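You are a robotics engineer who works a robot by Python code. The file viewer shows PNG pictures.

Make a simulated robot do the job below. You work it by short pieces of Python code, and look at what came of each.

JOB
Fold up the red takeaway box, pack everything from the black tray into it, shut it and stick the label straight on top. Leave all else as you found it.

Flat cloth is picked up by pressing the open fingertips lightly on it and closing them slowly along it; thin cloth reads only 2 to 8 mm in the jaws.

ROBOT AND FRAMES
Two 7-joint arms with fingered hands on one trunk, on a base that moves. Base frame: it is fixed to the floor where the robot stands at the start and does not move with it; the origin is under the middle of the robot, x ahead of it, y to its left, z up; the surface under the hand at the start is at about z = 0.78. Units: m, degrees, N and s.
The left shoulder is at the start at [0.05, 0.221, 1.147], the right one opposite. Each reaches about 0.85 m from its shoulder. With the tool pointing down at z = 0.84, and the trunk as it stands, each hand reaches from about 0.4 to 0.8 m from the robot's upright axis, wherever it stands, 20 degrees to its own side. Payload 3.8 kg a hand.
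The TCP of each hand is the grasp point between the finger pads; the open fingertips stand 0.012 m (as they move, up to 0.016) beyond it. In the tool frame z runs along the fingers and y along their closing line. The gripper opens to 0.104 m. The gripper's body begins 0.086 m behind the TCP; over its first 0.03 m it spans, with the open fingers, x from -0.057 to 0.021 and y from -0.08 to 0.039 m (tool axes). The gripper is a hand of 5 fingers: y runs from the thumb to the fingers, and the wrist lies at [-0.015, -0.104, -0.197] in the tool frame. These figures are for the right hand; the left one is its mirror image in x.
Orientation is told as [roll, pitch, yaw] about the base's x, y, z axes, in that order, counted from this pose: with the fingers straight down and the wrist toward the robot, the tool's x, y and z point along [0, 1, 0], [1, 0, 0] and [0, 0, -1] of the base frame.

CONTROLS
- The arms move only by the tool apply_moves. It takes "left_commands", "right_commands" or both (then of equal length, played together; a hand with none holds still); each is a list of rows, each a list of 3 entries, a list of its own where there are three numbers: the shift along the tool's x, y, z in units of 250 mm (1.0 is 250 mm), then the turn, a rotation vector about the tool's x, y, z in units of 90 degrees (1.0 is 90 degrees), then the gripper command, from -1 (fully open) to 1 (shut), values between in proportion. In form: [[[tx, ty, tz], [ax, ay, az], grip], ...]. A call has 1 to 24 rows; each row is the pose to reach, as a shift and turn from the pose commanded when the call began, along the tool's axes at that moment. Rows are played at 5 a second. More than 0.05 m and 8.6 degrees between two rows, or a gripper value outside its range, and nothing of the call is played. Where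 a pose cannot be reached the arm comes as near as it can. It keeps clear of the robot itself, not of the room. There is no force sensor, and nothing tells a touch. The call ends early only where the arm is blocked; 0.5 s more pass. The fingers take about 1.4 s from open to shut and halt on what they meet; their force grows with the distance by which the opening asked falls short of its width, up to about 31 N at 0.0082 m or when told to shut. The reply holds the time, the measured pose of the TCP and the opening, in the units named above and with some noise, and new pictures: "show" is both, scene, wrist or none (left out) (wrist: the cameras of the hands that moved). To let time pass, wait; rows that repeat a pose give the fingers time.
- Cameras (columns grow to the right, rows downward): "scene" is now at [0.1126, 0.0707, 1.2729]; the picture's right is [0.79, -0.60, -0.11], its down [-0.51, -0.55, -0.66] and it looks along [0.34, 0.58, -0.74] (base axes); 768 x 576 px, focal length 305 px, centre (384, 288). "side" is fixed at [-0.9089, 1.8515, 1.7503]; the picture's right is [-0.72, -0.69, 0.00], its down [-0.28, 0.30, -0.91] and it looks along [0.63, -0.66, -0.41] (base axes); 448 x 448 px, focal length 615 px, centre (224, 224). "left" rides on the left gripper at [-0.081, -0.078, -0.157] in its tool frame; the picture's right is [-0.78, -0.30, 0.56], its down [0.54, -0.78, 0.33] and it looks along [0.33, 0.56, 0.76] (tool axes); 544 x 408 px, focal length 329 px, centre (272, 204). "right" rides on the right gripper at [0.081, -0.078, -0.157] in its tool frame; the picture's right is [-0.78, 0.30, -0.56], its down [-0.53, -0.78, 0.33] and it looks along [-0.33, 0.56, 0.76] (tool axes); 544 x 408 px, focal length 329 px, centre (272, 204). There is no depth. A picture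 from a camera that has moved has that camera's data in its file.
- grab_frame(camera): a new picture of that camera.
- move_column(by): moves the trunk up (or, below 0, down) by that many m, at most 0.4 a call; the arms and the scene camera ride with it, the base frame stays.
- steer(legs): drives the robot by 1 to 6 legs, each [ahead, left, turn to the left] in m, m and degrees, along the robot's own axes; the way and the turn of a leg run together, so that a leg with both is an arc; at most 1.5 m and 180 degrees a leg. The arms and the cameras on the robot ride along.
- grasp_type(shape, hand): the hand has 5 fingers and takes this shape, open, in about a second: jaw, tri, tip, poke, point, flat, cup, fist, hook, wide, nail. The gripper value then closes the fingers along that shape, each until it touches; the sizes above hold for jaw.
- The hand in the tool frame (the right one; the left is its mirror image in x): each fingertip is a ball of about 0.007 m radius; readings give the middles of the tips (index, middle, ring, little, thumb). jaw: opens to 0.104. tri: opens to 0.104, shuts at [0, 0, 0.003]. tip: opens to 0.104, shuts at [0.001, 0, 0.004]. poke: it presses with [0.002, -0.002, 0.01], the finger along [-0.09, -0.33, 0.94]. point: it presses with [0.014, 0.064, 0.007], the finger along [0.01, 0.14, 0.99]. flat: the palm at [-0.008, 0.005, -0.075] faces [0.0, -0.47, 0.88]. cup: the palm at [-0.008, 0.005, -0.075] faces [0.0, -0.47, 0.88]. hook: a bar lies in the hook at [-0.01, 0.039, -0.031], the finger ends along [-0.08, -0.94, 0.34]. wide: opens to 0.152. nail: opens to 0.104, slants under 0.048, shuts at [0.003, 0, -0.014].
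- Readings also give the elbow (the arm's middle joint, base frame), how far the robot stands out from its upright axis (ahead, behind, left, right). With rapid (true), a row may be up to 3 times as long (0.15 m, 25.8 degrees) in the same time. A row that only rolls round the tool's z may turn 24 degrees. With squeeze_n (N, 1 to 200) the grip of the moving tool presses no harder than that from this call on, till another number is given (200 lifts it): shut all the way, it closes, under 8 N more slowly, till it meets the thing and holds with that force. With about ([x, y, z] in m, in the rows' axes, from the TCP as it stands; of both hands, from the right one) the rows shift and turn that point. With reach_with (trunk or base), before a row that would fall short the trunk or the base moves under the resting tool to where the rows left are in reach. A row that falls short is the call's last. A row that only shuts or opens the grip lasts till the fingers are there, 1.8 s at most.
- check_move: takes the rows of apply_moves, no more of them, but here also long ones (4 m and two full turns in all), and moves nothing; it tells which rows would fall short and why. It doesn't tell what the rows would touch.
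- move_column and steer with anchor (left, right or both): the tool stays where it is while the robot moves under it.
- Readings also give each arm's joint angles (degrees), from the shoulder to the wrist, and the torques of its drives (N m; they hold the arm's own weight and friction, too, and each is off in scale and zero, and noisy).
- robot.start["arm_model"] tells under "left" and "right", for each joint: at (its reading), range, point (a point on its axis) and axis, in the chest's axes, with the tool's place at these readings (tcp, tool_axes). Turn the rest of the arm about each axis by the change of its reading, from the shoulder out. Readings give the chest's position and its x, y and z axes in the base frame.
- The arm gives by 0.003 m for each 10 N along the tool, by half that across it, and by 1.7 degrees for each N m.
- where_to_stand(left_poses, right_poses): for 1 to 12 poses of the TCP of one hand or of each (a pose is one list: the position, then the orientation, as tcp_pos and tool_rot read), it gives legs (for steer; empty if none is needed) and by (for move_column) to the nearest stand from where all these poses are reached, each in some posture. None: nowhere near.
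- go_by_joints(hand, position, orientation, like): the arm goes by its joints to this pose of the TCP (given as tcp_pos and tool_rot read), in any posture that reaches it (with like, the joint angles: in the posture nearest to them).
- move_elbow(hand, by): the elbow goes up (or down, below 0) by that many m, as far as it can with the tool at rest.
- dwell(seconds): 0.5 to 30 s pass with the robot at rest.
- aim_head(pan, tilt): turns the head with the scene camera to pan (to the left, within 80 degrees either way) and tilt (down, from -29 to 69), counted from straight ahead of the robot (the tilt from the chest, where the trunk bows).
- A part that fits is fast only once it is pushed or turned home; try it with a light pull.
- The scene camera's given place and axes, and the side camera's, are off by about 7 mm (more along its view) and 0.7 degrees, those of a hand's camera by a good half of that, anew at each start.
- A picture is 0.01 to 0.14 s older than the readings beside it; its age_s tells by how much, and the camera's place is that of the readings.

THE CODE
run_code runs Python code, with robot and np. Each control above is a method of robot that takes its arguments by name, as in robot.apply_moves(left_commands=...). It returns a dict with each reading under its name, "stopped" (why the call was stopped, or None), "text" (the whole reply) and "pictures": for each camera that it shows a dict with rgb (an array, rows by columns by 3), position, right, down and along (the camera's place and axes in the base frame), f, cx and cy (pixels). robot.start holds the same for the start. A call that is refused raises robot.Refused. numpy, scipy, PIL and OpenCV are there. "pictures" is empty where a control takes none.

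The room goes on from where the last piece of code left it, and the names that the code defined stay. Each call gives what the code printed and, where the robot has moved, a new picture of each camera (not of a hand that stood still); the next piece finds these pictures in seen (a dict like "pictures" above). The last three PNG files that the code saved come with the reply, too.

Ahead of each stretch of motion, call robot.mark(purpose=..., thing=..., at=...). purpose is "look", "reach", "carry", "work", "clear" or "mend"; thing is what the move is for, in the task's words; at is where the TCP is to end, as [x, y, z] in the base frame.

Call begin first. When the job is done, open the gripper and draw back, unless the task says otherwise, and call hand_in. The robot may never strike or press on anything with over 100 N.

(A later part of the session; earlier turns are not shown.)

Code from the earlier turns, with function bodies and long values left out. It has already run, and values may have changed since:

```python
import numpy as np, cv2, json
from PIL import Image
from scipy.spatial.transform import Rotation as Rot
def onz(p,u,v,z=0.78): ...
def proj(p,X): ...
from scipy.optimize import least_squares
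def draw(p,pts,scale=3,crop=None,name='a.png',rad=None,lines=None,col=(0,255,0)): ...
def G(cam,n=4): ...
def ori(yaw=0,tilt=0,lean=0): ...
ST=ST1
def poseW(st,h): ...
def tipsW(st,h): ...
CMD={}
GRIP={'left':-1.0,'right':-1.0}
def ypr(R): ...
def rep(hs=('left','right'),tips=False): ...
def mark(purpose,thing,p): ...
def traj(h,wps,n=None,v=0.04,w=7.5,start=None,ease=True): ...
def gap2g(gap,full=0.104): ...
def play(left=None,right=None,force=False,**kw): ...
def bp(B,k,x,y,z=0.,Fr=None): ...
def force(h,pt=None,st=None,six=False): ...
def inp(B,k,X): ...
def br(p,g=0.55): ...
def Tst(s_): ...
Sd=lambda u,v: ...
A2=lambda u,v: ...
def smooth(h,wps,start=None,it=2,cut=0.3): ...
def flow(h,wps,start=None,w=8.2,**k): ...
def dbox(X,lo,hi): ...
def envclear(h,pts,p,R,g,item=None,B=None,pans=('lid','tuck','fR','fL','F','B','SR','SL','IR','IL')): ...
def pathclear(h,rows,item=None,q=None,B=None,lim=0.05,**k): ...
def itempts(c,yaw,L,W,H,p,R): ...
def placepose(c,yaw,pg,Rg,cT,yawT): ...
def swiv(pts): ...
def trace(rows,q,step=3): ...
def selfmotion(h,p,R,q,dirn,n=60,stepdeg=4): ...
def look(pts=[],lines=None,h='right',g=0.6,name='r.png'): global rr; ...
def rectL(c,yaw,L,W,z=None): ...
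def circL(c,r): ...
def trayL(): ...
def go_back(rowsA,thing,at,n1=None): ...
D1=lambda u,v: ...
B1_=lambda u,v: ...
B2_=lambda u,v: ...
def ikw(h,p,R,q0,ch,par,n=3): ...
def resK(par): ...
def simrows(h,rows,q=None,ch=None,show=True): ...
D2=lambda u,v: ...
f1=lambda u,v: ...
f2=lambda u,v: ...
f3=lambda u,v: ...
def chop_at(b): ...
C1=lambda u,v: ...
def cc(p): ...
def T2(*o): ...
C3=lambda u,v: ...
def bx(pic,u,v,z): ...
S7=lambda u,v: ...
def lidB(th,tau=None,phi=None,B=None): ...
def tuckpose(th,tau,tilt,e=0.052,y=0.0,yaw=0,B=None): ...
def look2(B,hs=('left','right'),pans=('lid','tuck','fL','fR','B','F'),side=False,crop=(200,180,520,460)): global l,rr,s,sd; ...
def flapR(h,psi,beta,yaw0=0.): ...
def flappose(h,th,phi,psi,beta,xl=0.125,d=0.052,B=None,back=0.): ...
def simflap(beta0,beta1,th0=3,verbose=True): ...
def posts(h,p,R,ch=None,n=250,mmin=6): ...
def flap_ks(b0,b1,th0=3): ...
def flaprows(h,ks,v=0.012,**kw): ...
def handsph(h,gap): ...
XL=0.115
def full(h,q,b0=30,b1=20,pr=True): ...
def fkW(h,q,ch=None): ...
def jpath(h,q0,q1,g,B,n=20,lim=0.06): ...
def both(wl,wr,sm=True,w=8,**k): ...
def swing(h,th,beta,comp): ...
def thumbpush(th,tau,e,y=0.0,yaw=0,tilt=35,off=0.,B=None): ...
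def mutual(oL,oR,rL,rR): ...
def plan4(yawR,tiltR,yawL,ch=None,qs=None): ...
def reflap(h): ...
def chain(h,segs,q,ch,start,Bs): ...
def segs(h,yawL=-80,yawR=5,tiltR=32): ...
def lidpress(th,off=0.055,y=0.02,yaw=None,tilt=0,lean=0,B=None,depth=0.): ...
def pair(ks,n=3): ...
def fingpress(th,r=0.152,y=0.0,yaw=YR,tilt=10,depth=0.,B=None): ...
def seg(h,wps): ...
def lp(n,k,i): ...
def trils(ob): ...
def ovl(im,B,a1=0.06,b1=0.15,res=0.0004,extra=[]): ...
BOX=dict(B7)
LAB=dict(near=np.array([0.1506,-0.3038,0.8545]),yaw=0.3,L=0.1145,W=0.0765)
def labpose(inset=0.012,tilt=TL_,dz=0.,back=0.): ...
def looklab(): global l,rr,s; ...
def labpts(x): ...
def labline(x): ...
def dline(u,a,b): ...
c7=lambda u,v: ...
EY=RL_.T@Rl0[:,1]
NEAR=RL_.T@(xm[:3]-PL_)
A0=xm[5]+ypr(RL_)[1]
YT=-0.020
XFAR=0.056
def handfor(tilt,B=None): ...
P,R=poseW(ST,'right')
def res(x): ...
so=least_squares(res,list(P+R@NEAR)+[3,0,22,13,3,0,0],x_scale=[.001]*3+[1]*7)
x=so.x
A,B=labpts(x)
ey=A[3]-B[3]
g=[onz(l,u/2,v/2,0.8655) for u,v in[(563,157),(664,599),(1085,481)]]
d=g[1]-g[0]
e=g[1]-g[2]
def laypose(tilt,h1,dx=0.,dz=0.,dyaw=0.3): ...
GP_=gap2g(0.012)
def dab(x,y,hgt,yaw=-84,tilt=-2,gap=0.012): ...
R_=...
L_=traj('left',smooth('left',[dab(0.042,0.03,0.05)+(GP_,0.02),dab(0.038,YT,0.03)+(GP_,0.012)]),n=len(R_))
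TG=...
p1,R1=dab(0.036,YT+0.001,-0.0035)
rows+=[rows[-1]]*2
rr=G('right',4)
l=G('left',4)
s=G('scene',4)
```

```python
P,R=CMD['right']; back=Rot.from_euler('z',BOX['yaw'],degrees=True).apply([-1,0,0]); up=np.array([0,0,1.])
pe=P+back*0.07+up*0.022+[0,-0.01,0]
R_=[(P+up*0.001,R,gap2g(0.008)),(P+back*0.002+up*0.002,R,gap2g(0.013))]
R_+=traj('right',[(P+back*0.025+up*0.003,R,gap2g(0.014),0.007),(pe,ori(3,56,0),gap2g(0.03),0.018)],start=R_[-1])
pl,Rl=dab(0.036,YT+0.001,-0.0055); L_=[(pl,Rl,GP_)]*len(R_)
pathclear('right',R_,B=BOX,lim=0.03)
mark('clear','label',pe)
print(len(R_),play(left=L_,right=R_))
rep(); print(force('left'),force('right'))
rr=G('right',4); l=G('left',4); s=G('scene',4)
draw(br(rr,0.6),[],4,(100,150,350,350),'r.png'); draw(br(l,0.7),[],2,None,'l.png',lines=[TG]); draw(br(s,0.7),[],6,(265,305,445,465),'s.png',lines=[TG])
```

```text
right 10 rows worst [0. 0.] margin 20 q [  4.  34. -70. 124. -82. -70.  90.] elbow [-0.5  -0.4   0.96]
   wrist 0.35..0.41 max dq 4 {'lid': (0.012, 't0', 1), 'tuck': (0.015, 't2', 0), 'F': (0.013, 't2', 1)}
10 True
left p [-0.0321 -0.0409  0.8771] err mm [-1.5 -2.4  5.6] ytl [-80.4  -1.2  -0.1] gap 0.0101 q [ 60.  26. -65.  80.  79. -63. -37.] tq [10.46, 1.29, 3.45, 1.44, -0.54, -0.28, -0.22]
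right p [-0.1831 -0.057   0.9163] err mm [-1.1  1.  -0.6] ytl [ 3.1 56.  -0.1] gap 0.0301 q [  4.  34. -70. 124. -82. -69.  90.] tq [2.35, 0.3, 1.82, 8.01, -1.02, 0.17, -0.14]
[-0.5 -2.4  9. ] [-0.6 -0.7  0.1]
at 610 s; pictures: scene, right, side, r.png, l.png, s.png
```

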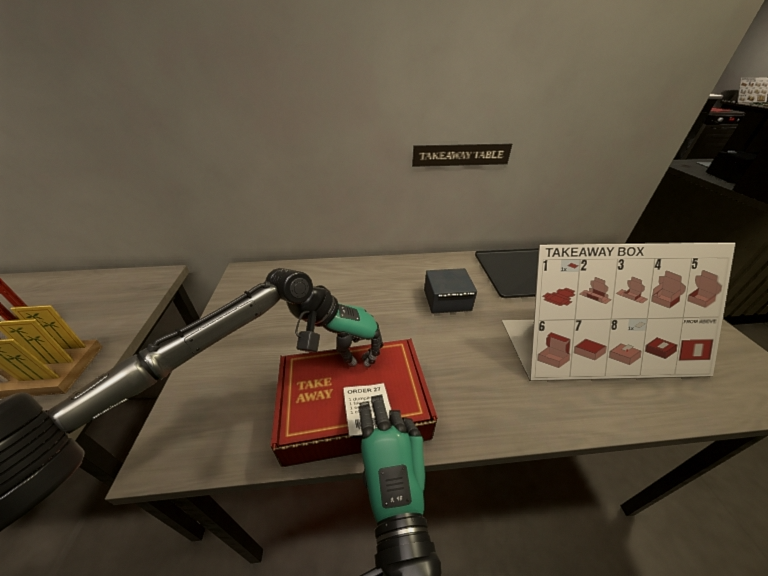

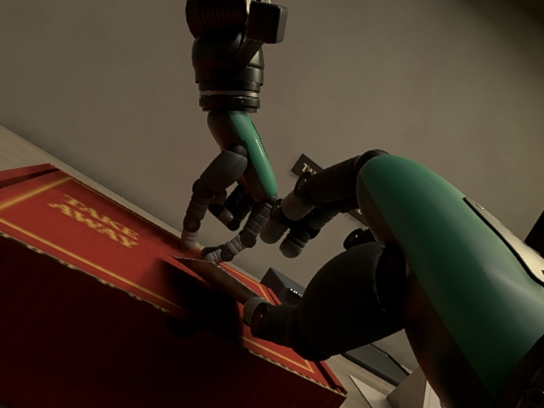

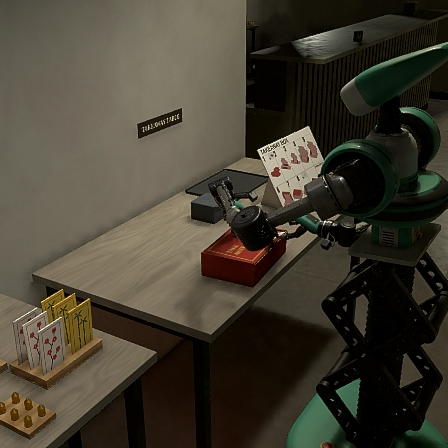

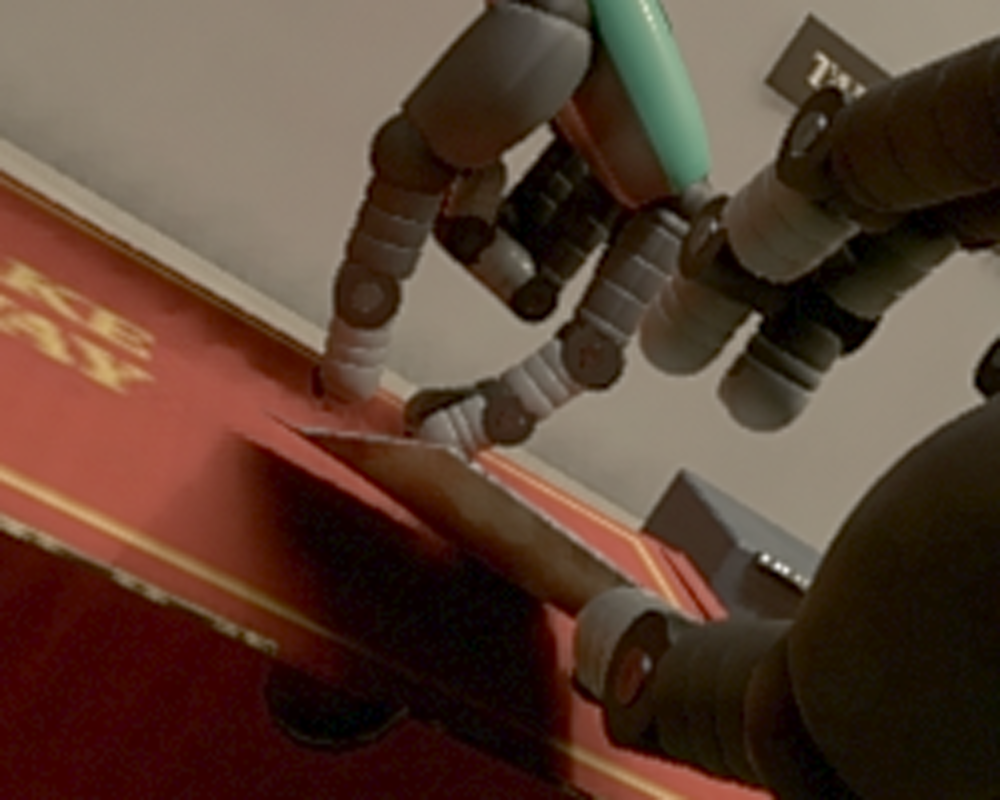

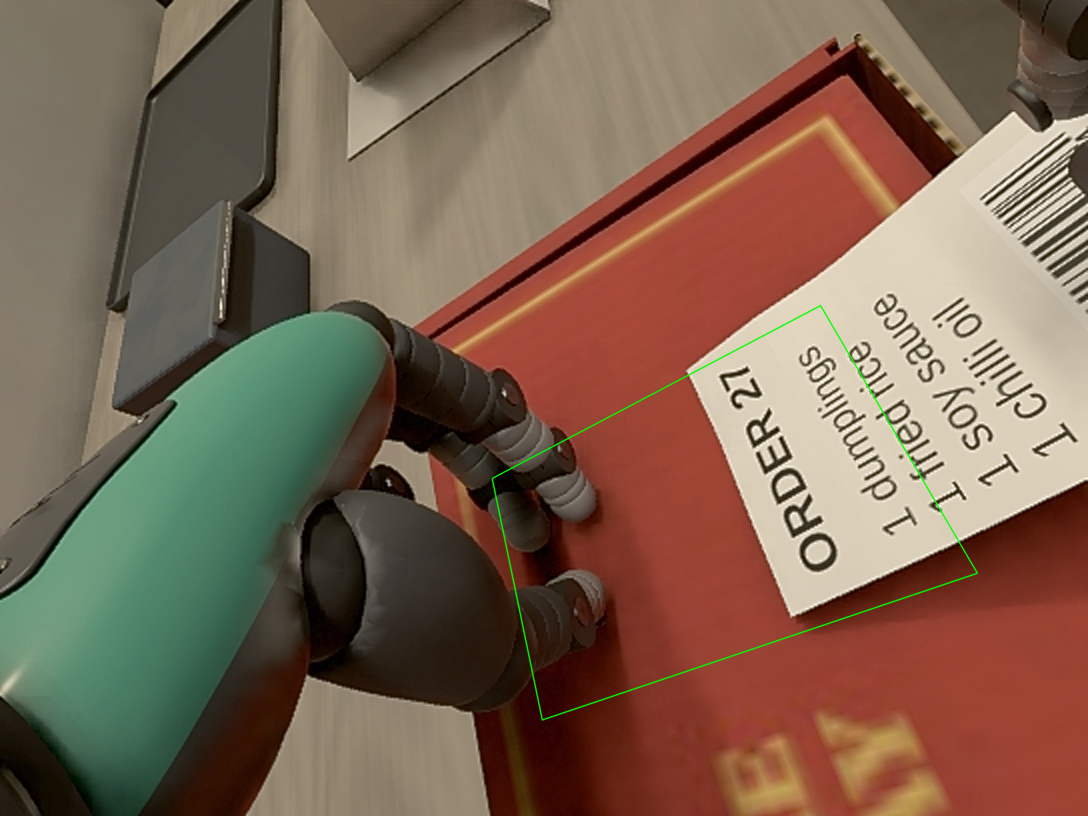

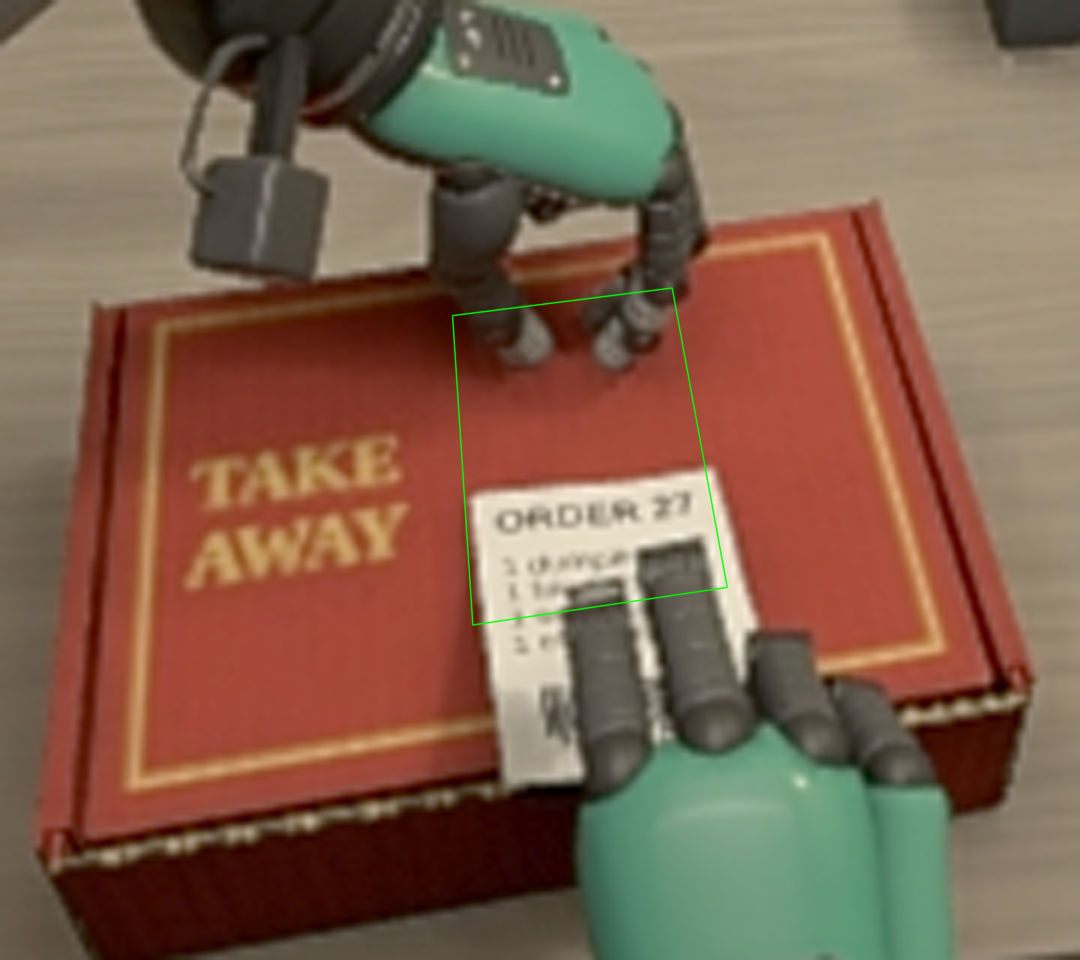

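```python
import inspect
looklab()
rep(['left']); print(force('left'))
sd=G('side',4)
Image.fromarray(cv2.resize(l['rgb'],None,fx=2.2,fy=2.2,interpolation=cv2.INTER_CUBIC)).save('l.png')
Image.fromarray(cv2.resize(rr['rgb'],None,fx=2.2,fy=2.2,interpolation=cv2.INTER_CUBIC)).save('r.png')
Image.fromarray(cv2.resize(s['rgb'],None,fx=1.8,fy=1.8,interpolation=cv2.INTER_CUBIC)).save('s.png')
```

```text
right p [-0.1831 -0.057   0.9163] err mm [-1.1  1.  -0.6] ytl [ 3.1 56.  -0.1] gap 0.0301 q [  4.  34. -70. 124. -82. -69.  90.] tq [2.35, 0.3, 1.82, 8.01, -1.02, 0.17, -0.14]
[-0.6 -0.7  0.1] [[0.0096, 0.0219, 0.0035], [-0.0077, 0.0217, 0.0042], [-0.025, -0.0075, -0.0553], [-0.0371, -0.0079, -0.0621], [0.0002, -0.0255, 0.0041]]
left p [-0.0321 -0.0409  0.8771] err mm [-1.5 -2.4  5.6] ytl [-80.4  -1.2  -0.1] gap 0.0101 q [ 60.  26. -65.  80.  79. -63. -37.] tq [10.46, 1.29, 3.45, 1.44, -0.54, -0.28, -0.22]
[-0.5 -2.4  9. ]
at 610 s; pictures: l.png, r.png, s.png
```

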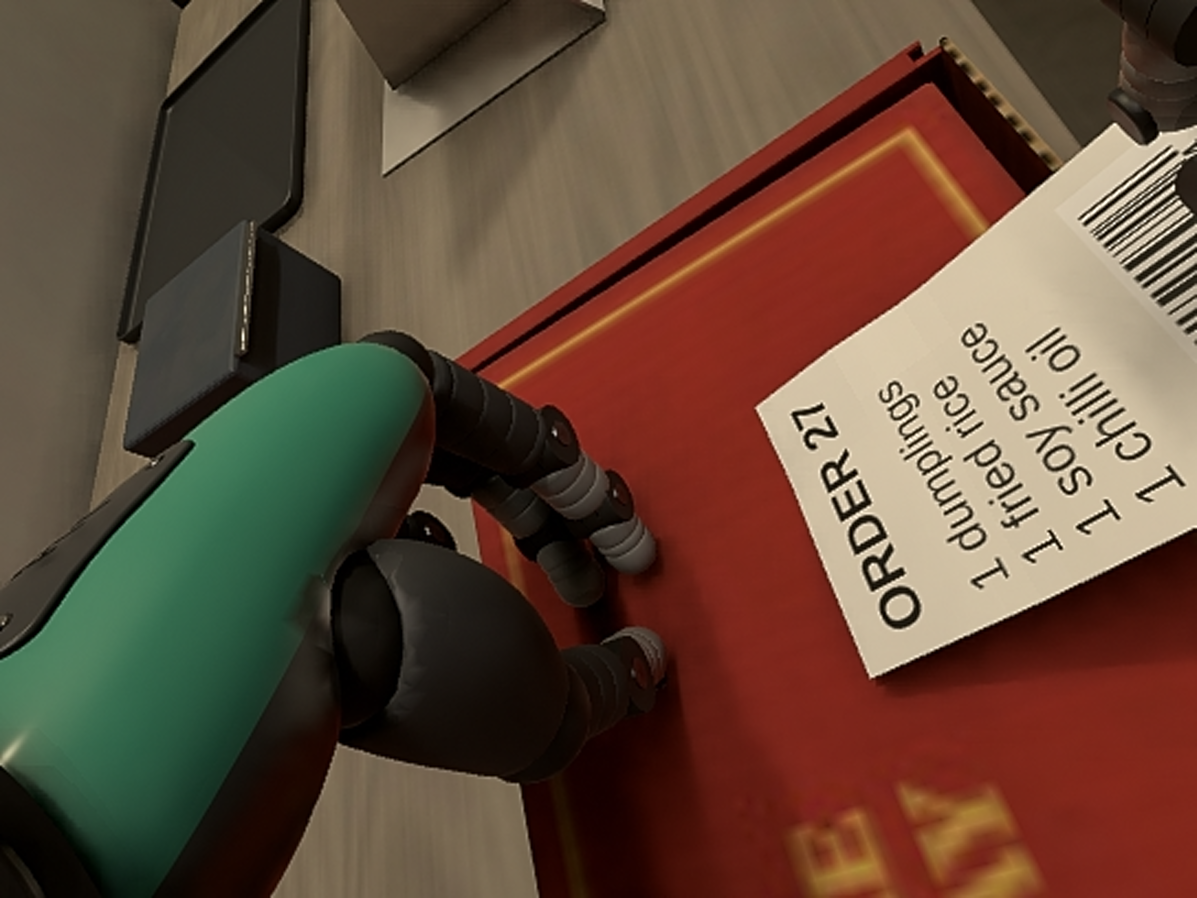

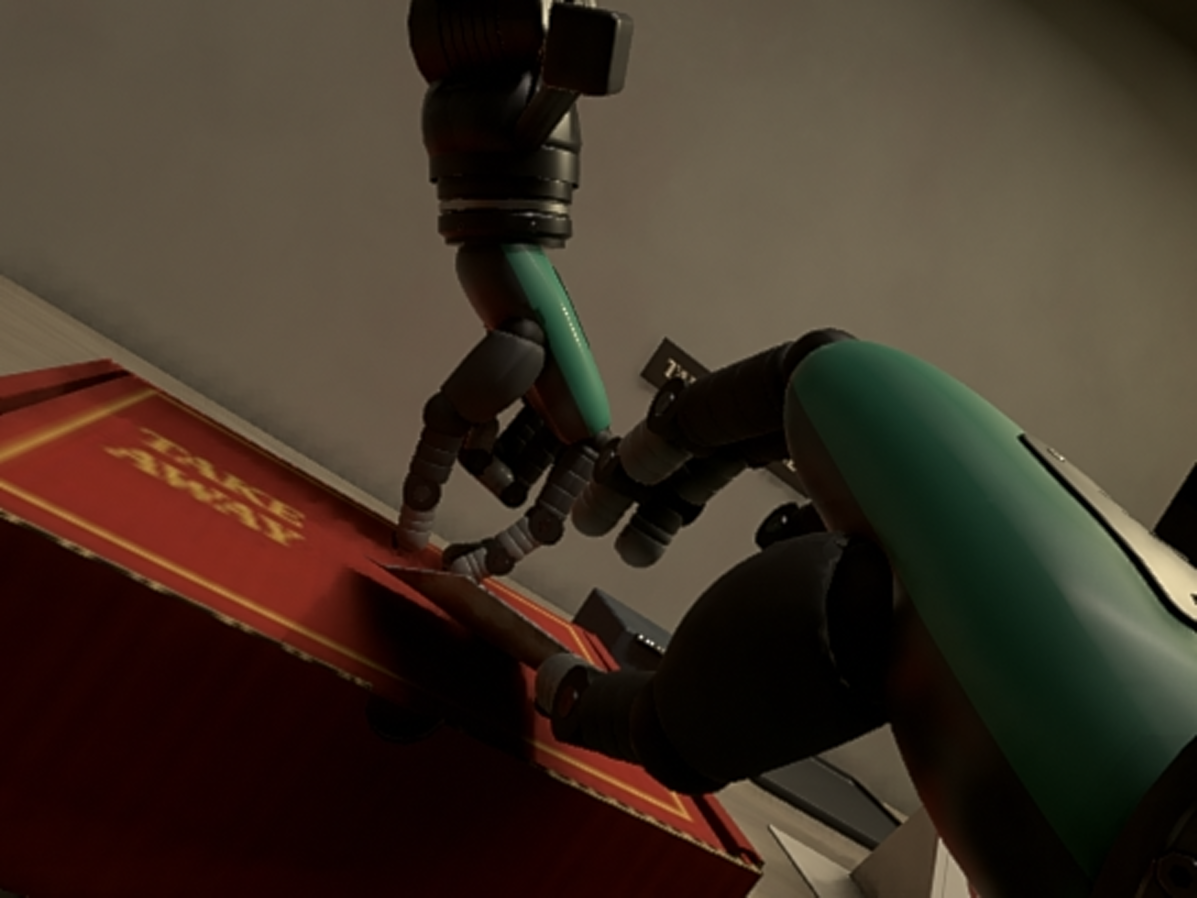

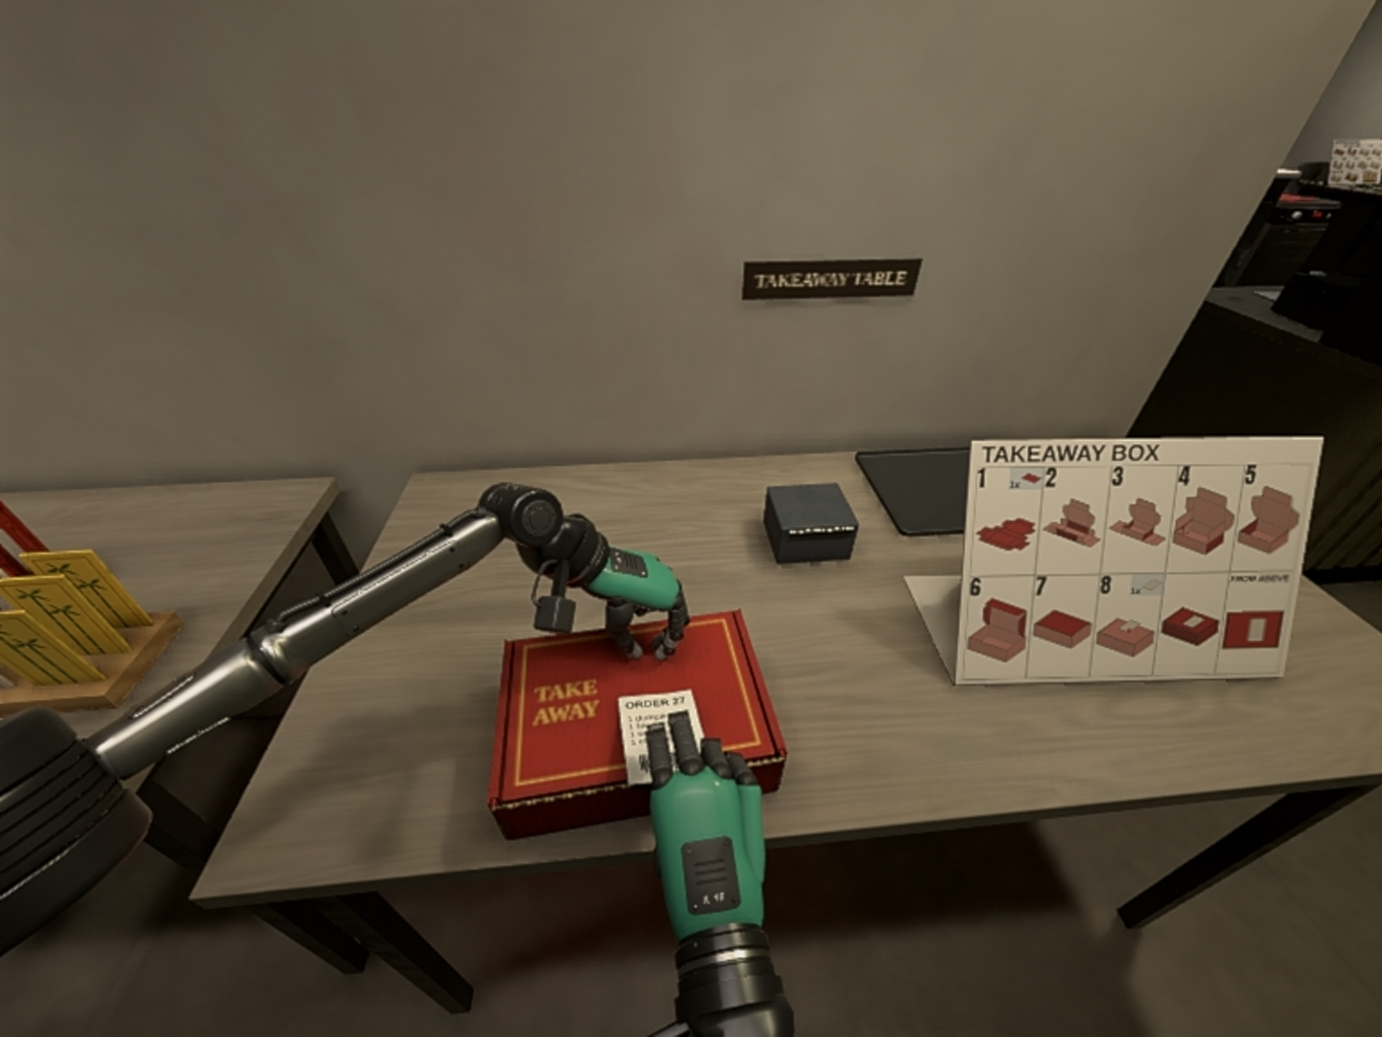

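```python
l=G('left',10); rr=G('right',10); s=G('scene',10)
def gam(im,g=0.55): return (255*(im/255.)**g).astype(np.uint8)
r2=dict(rr); r2['rgb']=gam(rr['rgb'])
draw(r2,[],scale=7,crop=(140,210,320,350),name='r.png')
draw(l,[],scale=4,crop=(300,0,544,330),name='l.png')
draw(s,[],scale=6,crop=(260,320,450,480),name='s.png')
print(LAB)
```

```text
{'near': array([ 0.1506, -0.3038,  0.8545]), 'yaw': 0.3, 'L': 0.1145, 'W': 0.0765}
at 610 s; pictures: r.png, l.png, s.png
```

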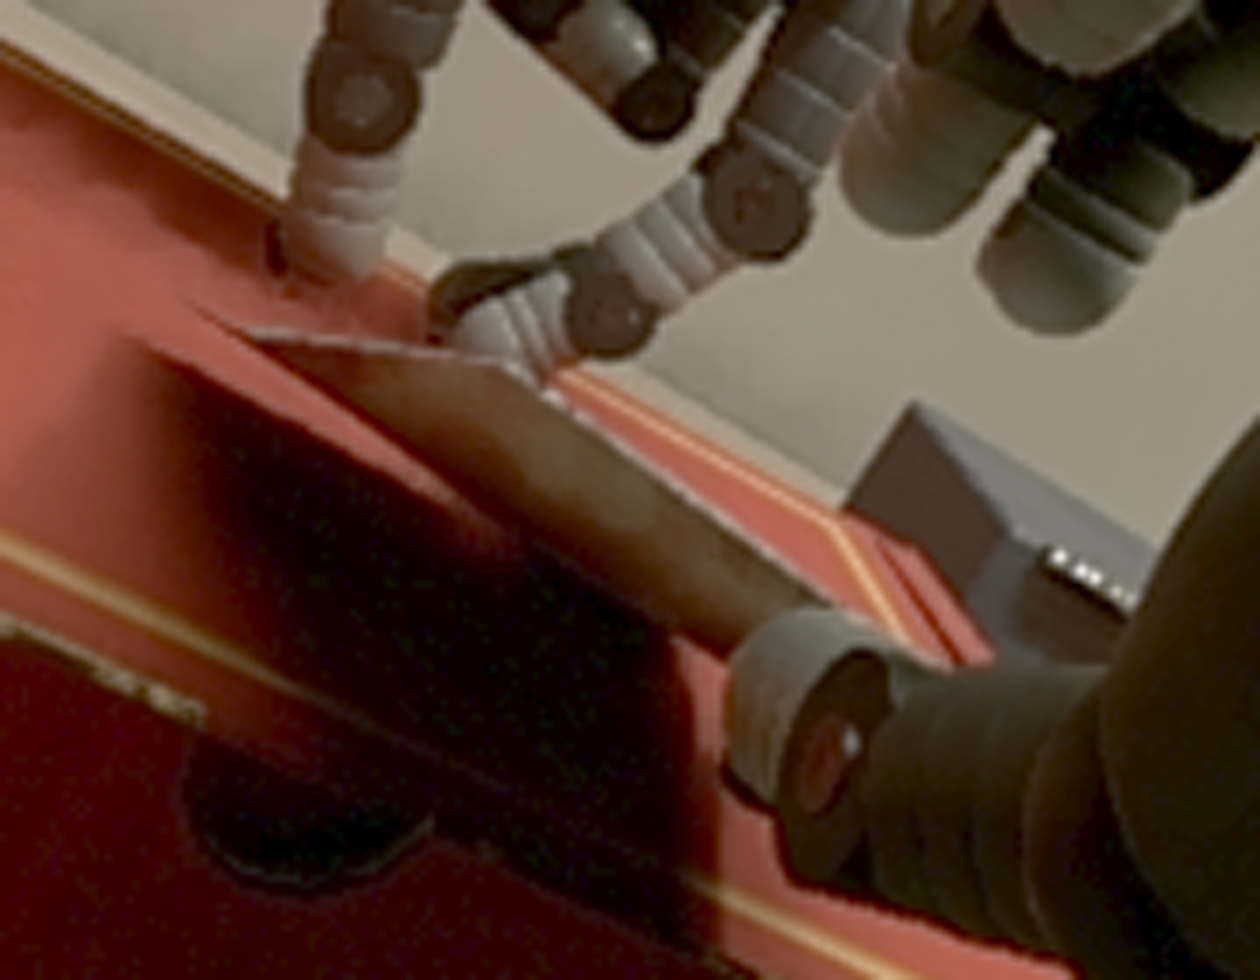

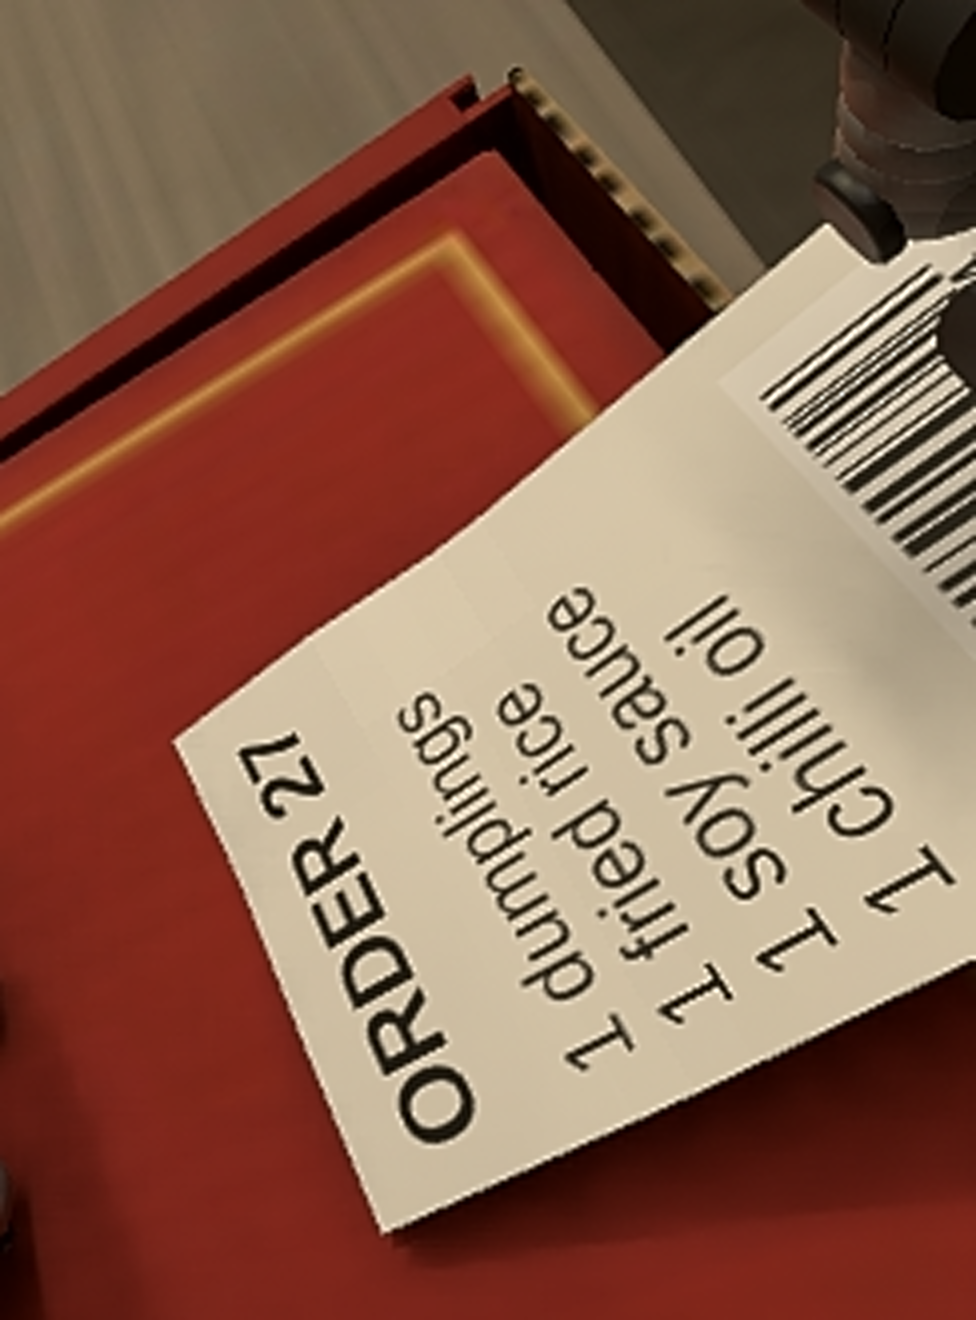

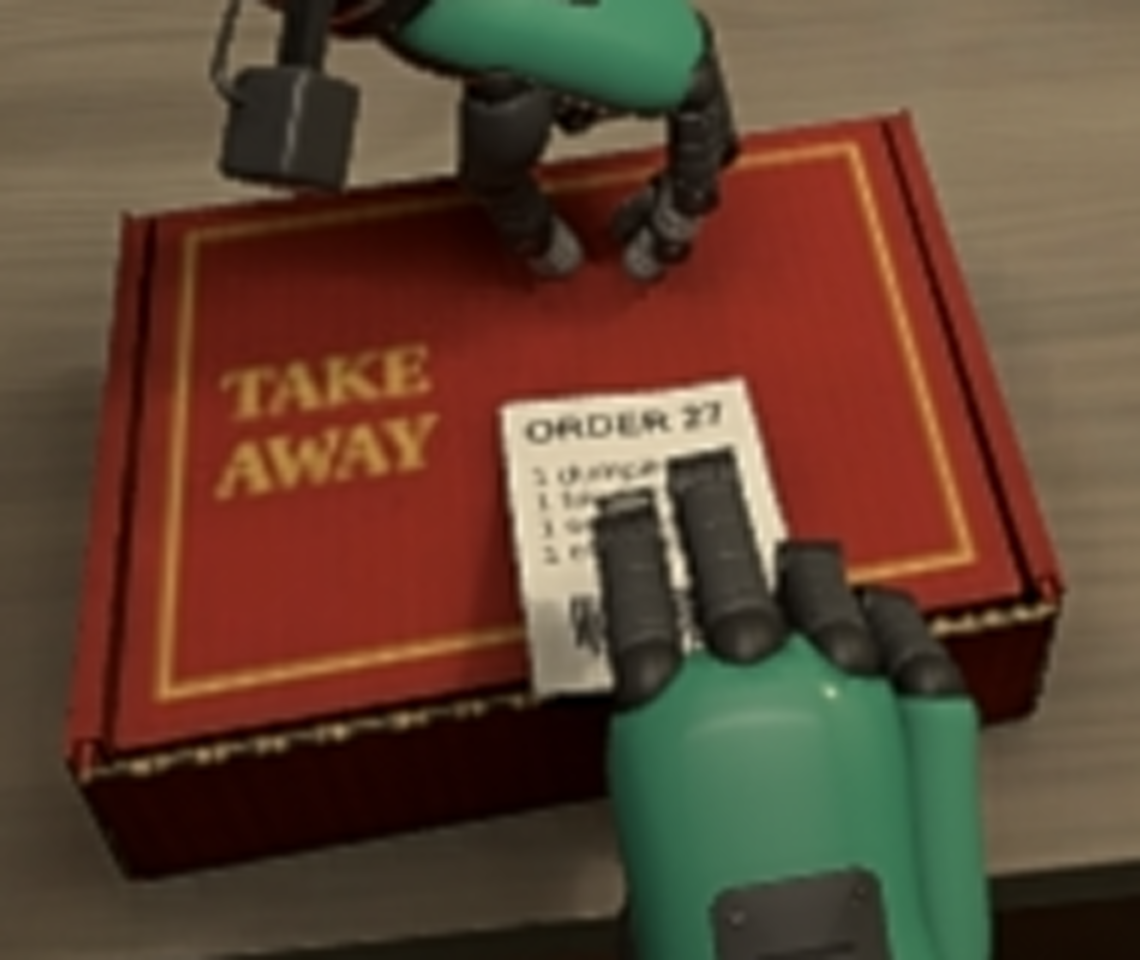

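```python
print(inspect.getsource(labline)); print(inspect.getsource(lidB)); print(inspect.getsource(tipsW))
S=lambda u,v:(260+u/6,320+v/6)
Lc=lambda u,v:(300+u/4,v/4)
Rc=lambda u,v:(140+u/7,210+v/7)
for nm,(u,v) in dict(BL=(192,237),BR=(853,149),FR=(969,555),FL=(163,694)).items():
    X=onz(s,*S(u,v),0.8645); print(nm,X.round(4),inp(BOX,'base',X).round(4))
X=onz(l,*Lc(452,243),0.8635); print('FR l',X.round(4),inp(BOX,'base',X).round(4))
print(tipsW('right'))
def segd(P,uv):
    d=P[1]-P[0]; t=np.clip((uv-P[0])@d/(d@d),0,1); n=np.array([-d[1],d[0]])/np.linalg.norm(d)
    return (uv-P[0])@n, np.linalg.norm(uv-P[0]-t*d)
def pold(P,uv):
    o=[segd(P[i:i+2],np.array(uv)) for i in range(len(P)-1)]; return min(o,key=lambda t:t[1])[0]
def res(x):
    Le,Ri=labpts(x); r=[]
    r+=list(proj(l,Ri[3])-Lc(175,740)); r+=list(proj(l,Le[3])-Lc(385,1235))
    for uv in[(310,640),(440,550),(600,412),(830,225)]: r.append(pold(proj(l,Ri),Lc(*uv)))
    for uv in[(976,960),(700,1090)]: r.append(pold(proj(l,Le),Lc(*uv)))
    r+=list((proj(s,Le[3])-S(503,405))*.7); r+=list((proj(s,Ri[3])-S(743,378))*.7); r+=list((proj(s,Le[0])-S(535,697))*.7)
    r+=list((proj(rr,Le[0])-Rc(505,362))*.5); r+=list((proj(rr,Le[3])-Rc(190,302))*.3)
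    r.append(.5*pold(proj(rr,np.array([Le[0],Ri[0]])),Rc(830,600)))
    return np.array(r)
so=least_squares(res,[-0.195,-0.052,0.9,3,0,15,5,0],x_scale=[.001]*3+[1]*5); XL=so.x; print(XL.round(4),res(XL).round(1))
Le,Ri=labpts(XL); print(Le.round(4),Ri.round(4))
```

```text
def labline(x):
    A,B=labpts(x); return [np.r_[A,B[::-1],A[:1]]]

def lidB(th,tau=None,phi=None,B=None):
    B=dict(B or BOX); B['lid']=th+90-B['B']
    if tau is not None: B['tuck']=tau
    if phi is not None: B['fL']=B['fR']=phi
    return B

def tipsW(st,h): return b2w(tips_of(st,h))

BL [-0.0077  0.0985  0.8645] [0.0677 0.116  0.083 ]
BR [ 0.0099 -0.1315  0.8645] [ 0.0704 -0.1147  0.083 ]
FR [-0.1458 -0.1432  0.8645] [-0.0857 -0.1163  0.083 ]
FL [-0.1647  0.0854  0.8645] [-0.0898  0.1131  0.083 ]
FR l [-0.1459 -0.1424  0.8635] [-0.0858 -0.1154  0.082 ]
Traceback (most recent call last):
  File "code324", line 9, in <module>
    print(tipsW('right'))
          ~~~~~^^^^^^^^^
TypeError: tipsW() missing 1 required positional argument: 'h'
at 610 s; pictures: none, as the robot has not moved
```

```python
print(tipsW(ST,'right').round(4))
def segd(P,uv):
    d=P[1]-P[0]; t=np.clip((uv-P[0])@d/(d@d),0,1); n=np.array([-d[1],d[0]])/np.linalg.norm(d)
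    return (uv-P[0])@n, np.linalg.norm(uv-P[0]-t*d)
def pold(P,uv):
    o=[segd(P[i:i+2],np.array(uv)) for i in range(len(P)-1)]; return min(o,key=lambda t:t[1])[0]
def res(x):
    Le,Ri=labpts(x); r=[]
    r+=list(proj(l,Ri[3])-Lc(175,740)); r+=list(proj(l,Le[3])-Lc(385,1235))
    for uv in[(310,640),(440,550),(600,412),(830,225)]: r.append(pold(proj(l,Ri),Lc(*uv)))
    for uv in[(976,960),(700,1090)]: r.append(pold(proj(l,Le),Lc(*uv)))
    r+=list((proj(s,Le[3])-S(503,405))*.7); r+=list((proj(s,Ri[3])-S(743,378))*.7); r+=list((proj(s,Le[0])-S(535,697))*.7)
    r+=list((proj(rr,Le[0])-Rc(505,362))*.5); r+=list((proj(rr,Le[3])-Rc(190,302))*.3)
    r.append(.5*pold(proj(rr,np.array([Le[0],Ri[0]])),Rc(830,600)))
    return np.array(r)
so=least_squares(res,[-0.195,-0.052,0.9,3,0,15,5,0],x_scale=[.001]*3+[1]*5); XL=so.x; print(XL.round(4),res(XL).round(1))
Le,Ri=labpts(XL); print(Le.round(4),Ri.round(4))
T=tipsW(ST,'right')
draw(r2,T[[0,1,4]],scale=7,crop=(140,210,320,350),name='r.png',rad=0.007,lines=labline(XL))
draw(l,T[[0,1,4]],scale=4,crop=(300,0,544,330),name='l.png',rad=0.007,lines=labline(XL))
draw(s,T[[0,1,4]],scale=6,crop=(260,320,450,480),name='s.png',rad=0.007,lines=labline(XL))
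```

```text
[[-0.1685 -0.0466  0.9325]
 [-0.1671 -0.0638  0.932 ]
 [-0.2317 -0.0846  0.9411]
 [-0.2369 -0.097   0.9445]
 [-0.194  -0.0574  0.8929]]
[-0.1944 -0.0584  0.9023  7.7699  8.3611 22.5648 -7.2884 -3.0746] [ 1.2 -0.3 -1.  -0.   0.5 -1.1  1.1 -1.6  0.6  0.4 -0.2 -0.2  0.1  0.9  0.8  0.7  0.   0.2 -0.5 -1.6 -0.9]
[[-0.1974 -0.0206  0.9074]
 [-0.1625 -0.0159  0.8928]
 [-0.1259 -0.0116  0.8827]
 [-0.0888 -0.0075  0.8745]] [[-0.1914 -0.0962  0.8971]
 [-0.1565 -0.0914  0.8825]
 [-0.1199 -0.0872  0.8724]
 [-0.0828 -0.0831  0.8642]]
at 610 s; pictures: r.png, l.png, s.png
```

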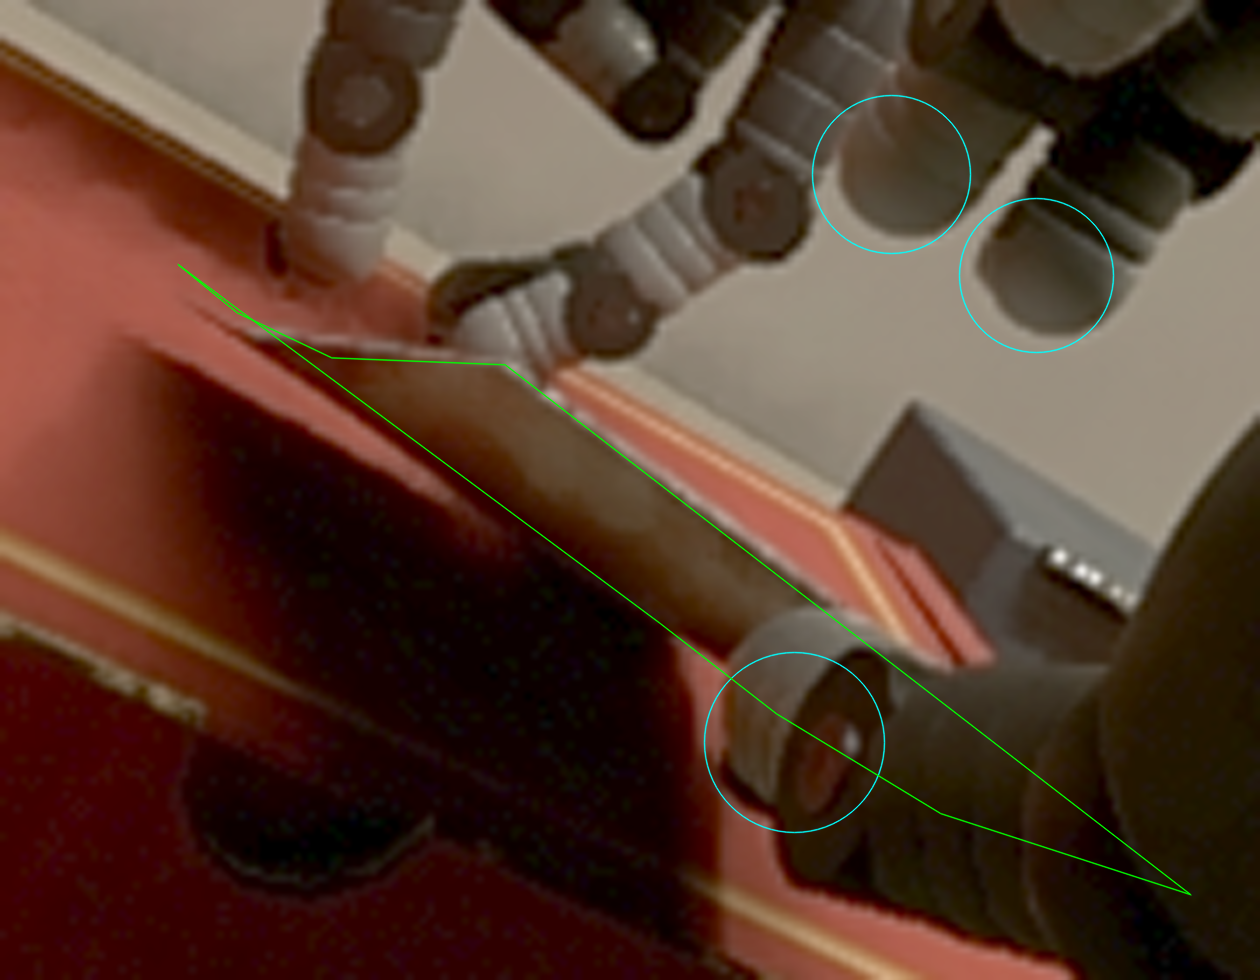

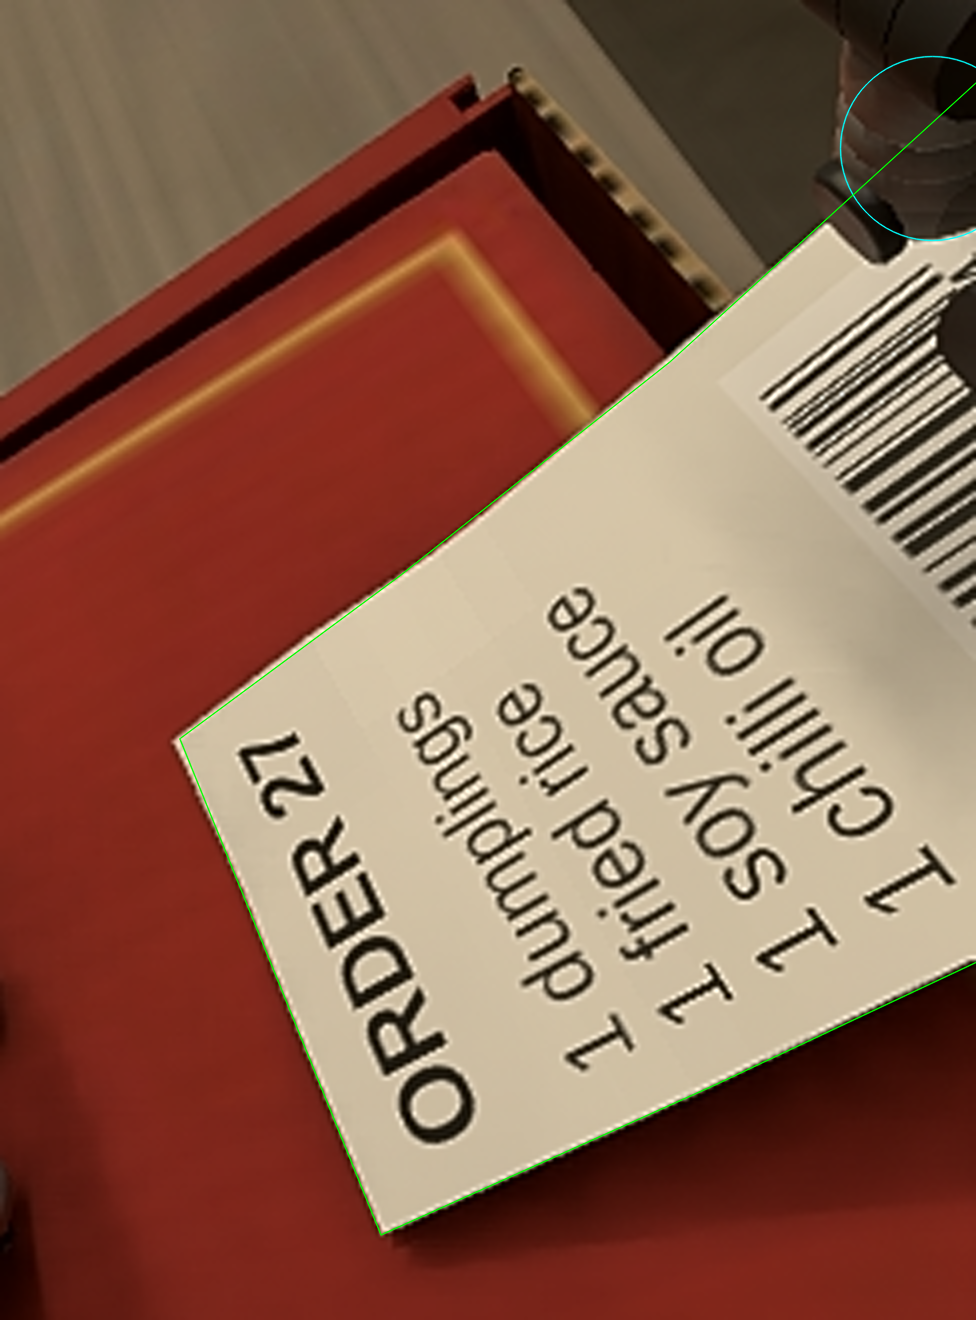

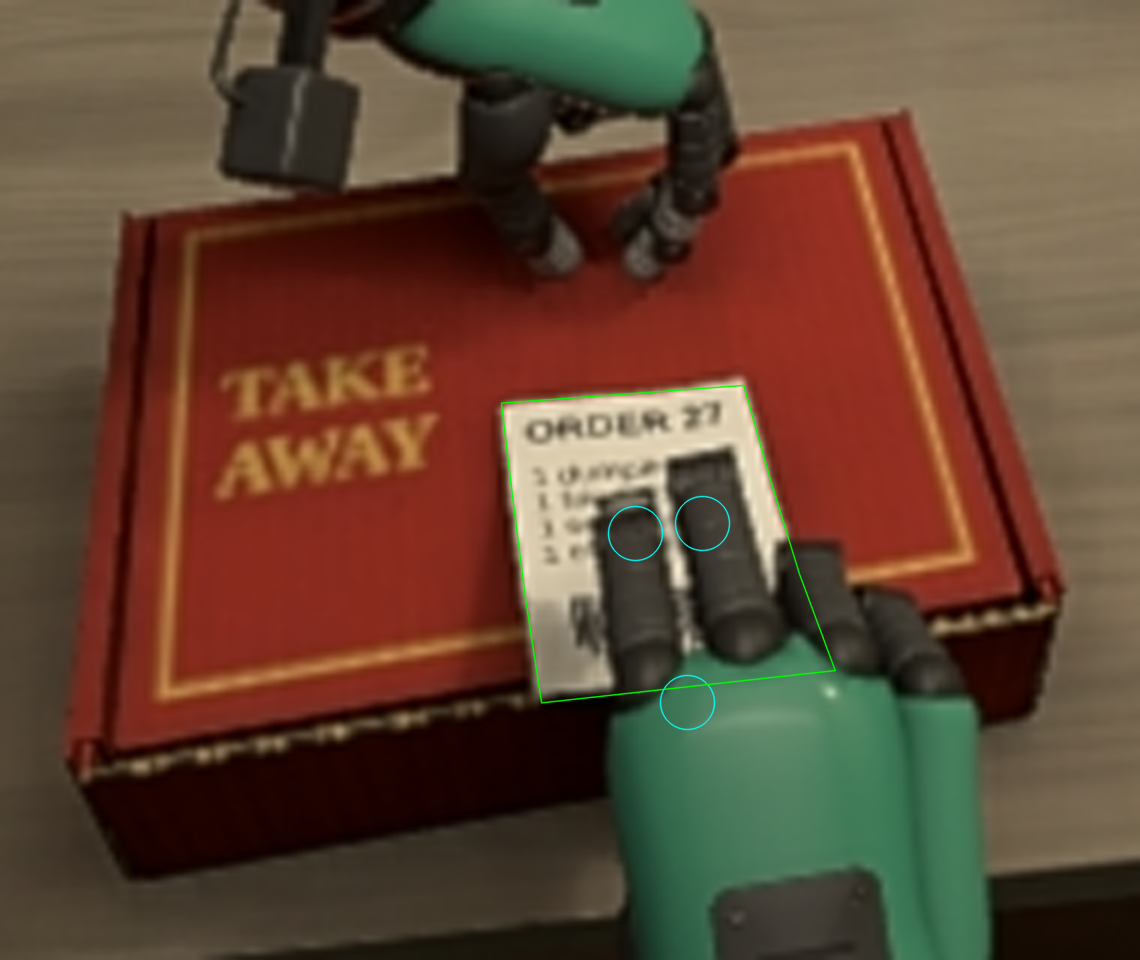

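```python
def refit_border(obs,zl=0.8650):
    # obs: (pic,u,v,sx,sy)
    P=np.array([onz(o[0],o[1],o[2],zl)[:2] for o in obs]); Q=np.array([[o[3]*0.0785,o[4]*0.1153] for o in obs])
    def r(x):
        c,s_=np.cos(np.radians(x[2])),np.sin(np.radians(x[2])); return (Q@np.array([[c,s_],[-s_,c]])+x[:2]-P).ravel()
    so=least_squares(r,[BOX['a'],BOX['b'],BOX['yaw']],x_scale=[.001,.001,1]); print(so.x.round(4),(so.fun*1e3).round(1)); return so.x
xb=refit_border([(s,*S(192,237),1,1),(s,*S(853,149),1,-1),(s,*S(969,555),-1,-1),(s,*S(163,694),-1,1),(l,*Lc(452,243),-1,-1)])
BOX.update(a=xb[0],b=xb[1],yaw=xb[2])
P,R=poseW(ST,'right'); Rl0=Rot.from_euler('ZYX',[XL[3],XL[5],XL[4]],degrees=True).as_matrix()
OLDG=(EY.copy(),NEAR.copy(),A0)
EY=R.T@Rl0[:,1]; NEAR=R.T@(XL[:3]-P); A0=XL[5]+ypr(R)[1]; print(EY.round(3),NEAR.round(4),A0)
for t in(62,56,47,35): print(t,ypr(handfor(t)))
R1=handfor(60); fw=Rot.from_euler('z',BOX['yaw'],degrees=True).apply([1,0,0])
n1=XL[:3]+fw*0.012+[0,0.002,0.033]; p1=n1-R1@NEAR
gR=GRIP['right']
R_=traj('right',[(p1,R1,gR,0.007)])
L_=traj('left',[dab(0.044,YT,0.032)+(GP_,0.01)],n=len(R_))
print(len(R_),len(L_),mutual(simrows('left',L_),simrows('right',R_),L_,R_)); pathclear('right',R_,B=BOX,lim=0.03)
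```

```text
[-0.0772 -0.0222  4.5008] [ 0.1  0.6  0.6  0.5 -0.4 -0.1  0.4  1.4 -0.7 -2.3]
[ 0.99   0.099 -0.097] [-0.0008 -0.018  -0.0015] 78.56475230929787
62 [ 2.3 62.  -7.6]
56 [ 3.1 56.  -7.8]
47 [ 4.3 47.  -8. ]
35 [ 6.  35.  -7.8]
left 6 rows worst [0. 0.] margin 49 q [ 62.  27. -64.  84.  79. -66. -33.] elbow [-0.27  0.29  1.09]
right 6 rows worst [0. 0.] margin 18 q [  6.  33. -70. 126. -83. -69.  79.] elbow [-0.5  -0.39  0.96]
6 6 (np.float64(0.061), 5, (np.int64(19), np.int64(22)))
right 6 rows worst [0. 0.] margin 18 q [  6.  33. -70. 126. -83. -69.  79.] elbow [-0.5  -0.39  0.96]
   wrist 0.34..0.34 max dq 2 {}
at 610 s; pictures: none, as the robot has not moved
```

```python
mark('mend','label',p1)
print(play(left=L_,right=R_))
l=G('left',8); rr=G('right',8); s=G('scene',8); rep(); print(force('left'),force('right'))
def mkTG(): return np.array([bp(BOX,'base',x,YT+y,0.0842) for x,y in[(XFAR,.038),(XFAR,-.038),(XFAR-LAB['L'],-.038),(XFAR-LAB['L'],.038),(XFAR,.038)]])
TG=mkTG()
draw(br(rr,0.6),[],4,(100,170,370,400),'r.png'); draw(br(l,0.8),[],2.5,(150,0,544,408),'l.png',lines=[TG]); draw(br(s,0.7),[],6,(260,320,450,480),'s.png',lines=[TG])
```

```text
True
left p [-0.0312 -0.0392  0.9091] err mm [ 0.6 -0.4  0.1] ytl [-79.7  -1.8  -0.3] gap 0.0099 q [ 62.  27. -64.  83.  80. -66. -33.] tq [14.59, -0.88, 6.62, 3.86, 0.42, 0.58, -0.07]
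right p [-0.1719 -0.0521  0.949 ] err mm [ 0.4  0.2 -0.8] ytl [ 2.4 59.9 -8. ] gap 0.0323 q [  6.  33. -70. 125. -83. -70.  79.] tq [2.35, 0.31, 1.91, 7.89, -1.0, 0.21, -0.12]
[ 0.2 -0.1  0.3] [-0.  -0.6  0.1]
at 612 s; pictures: scene, right, left, side, r.png, l.png, s.png
```

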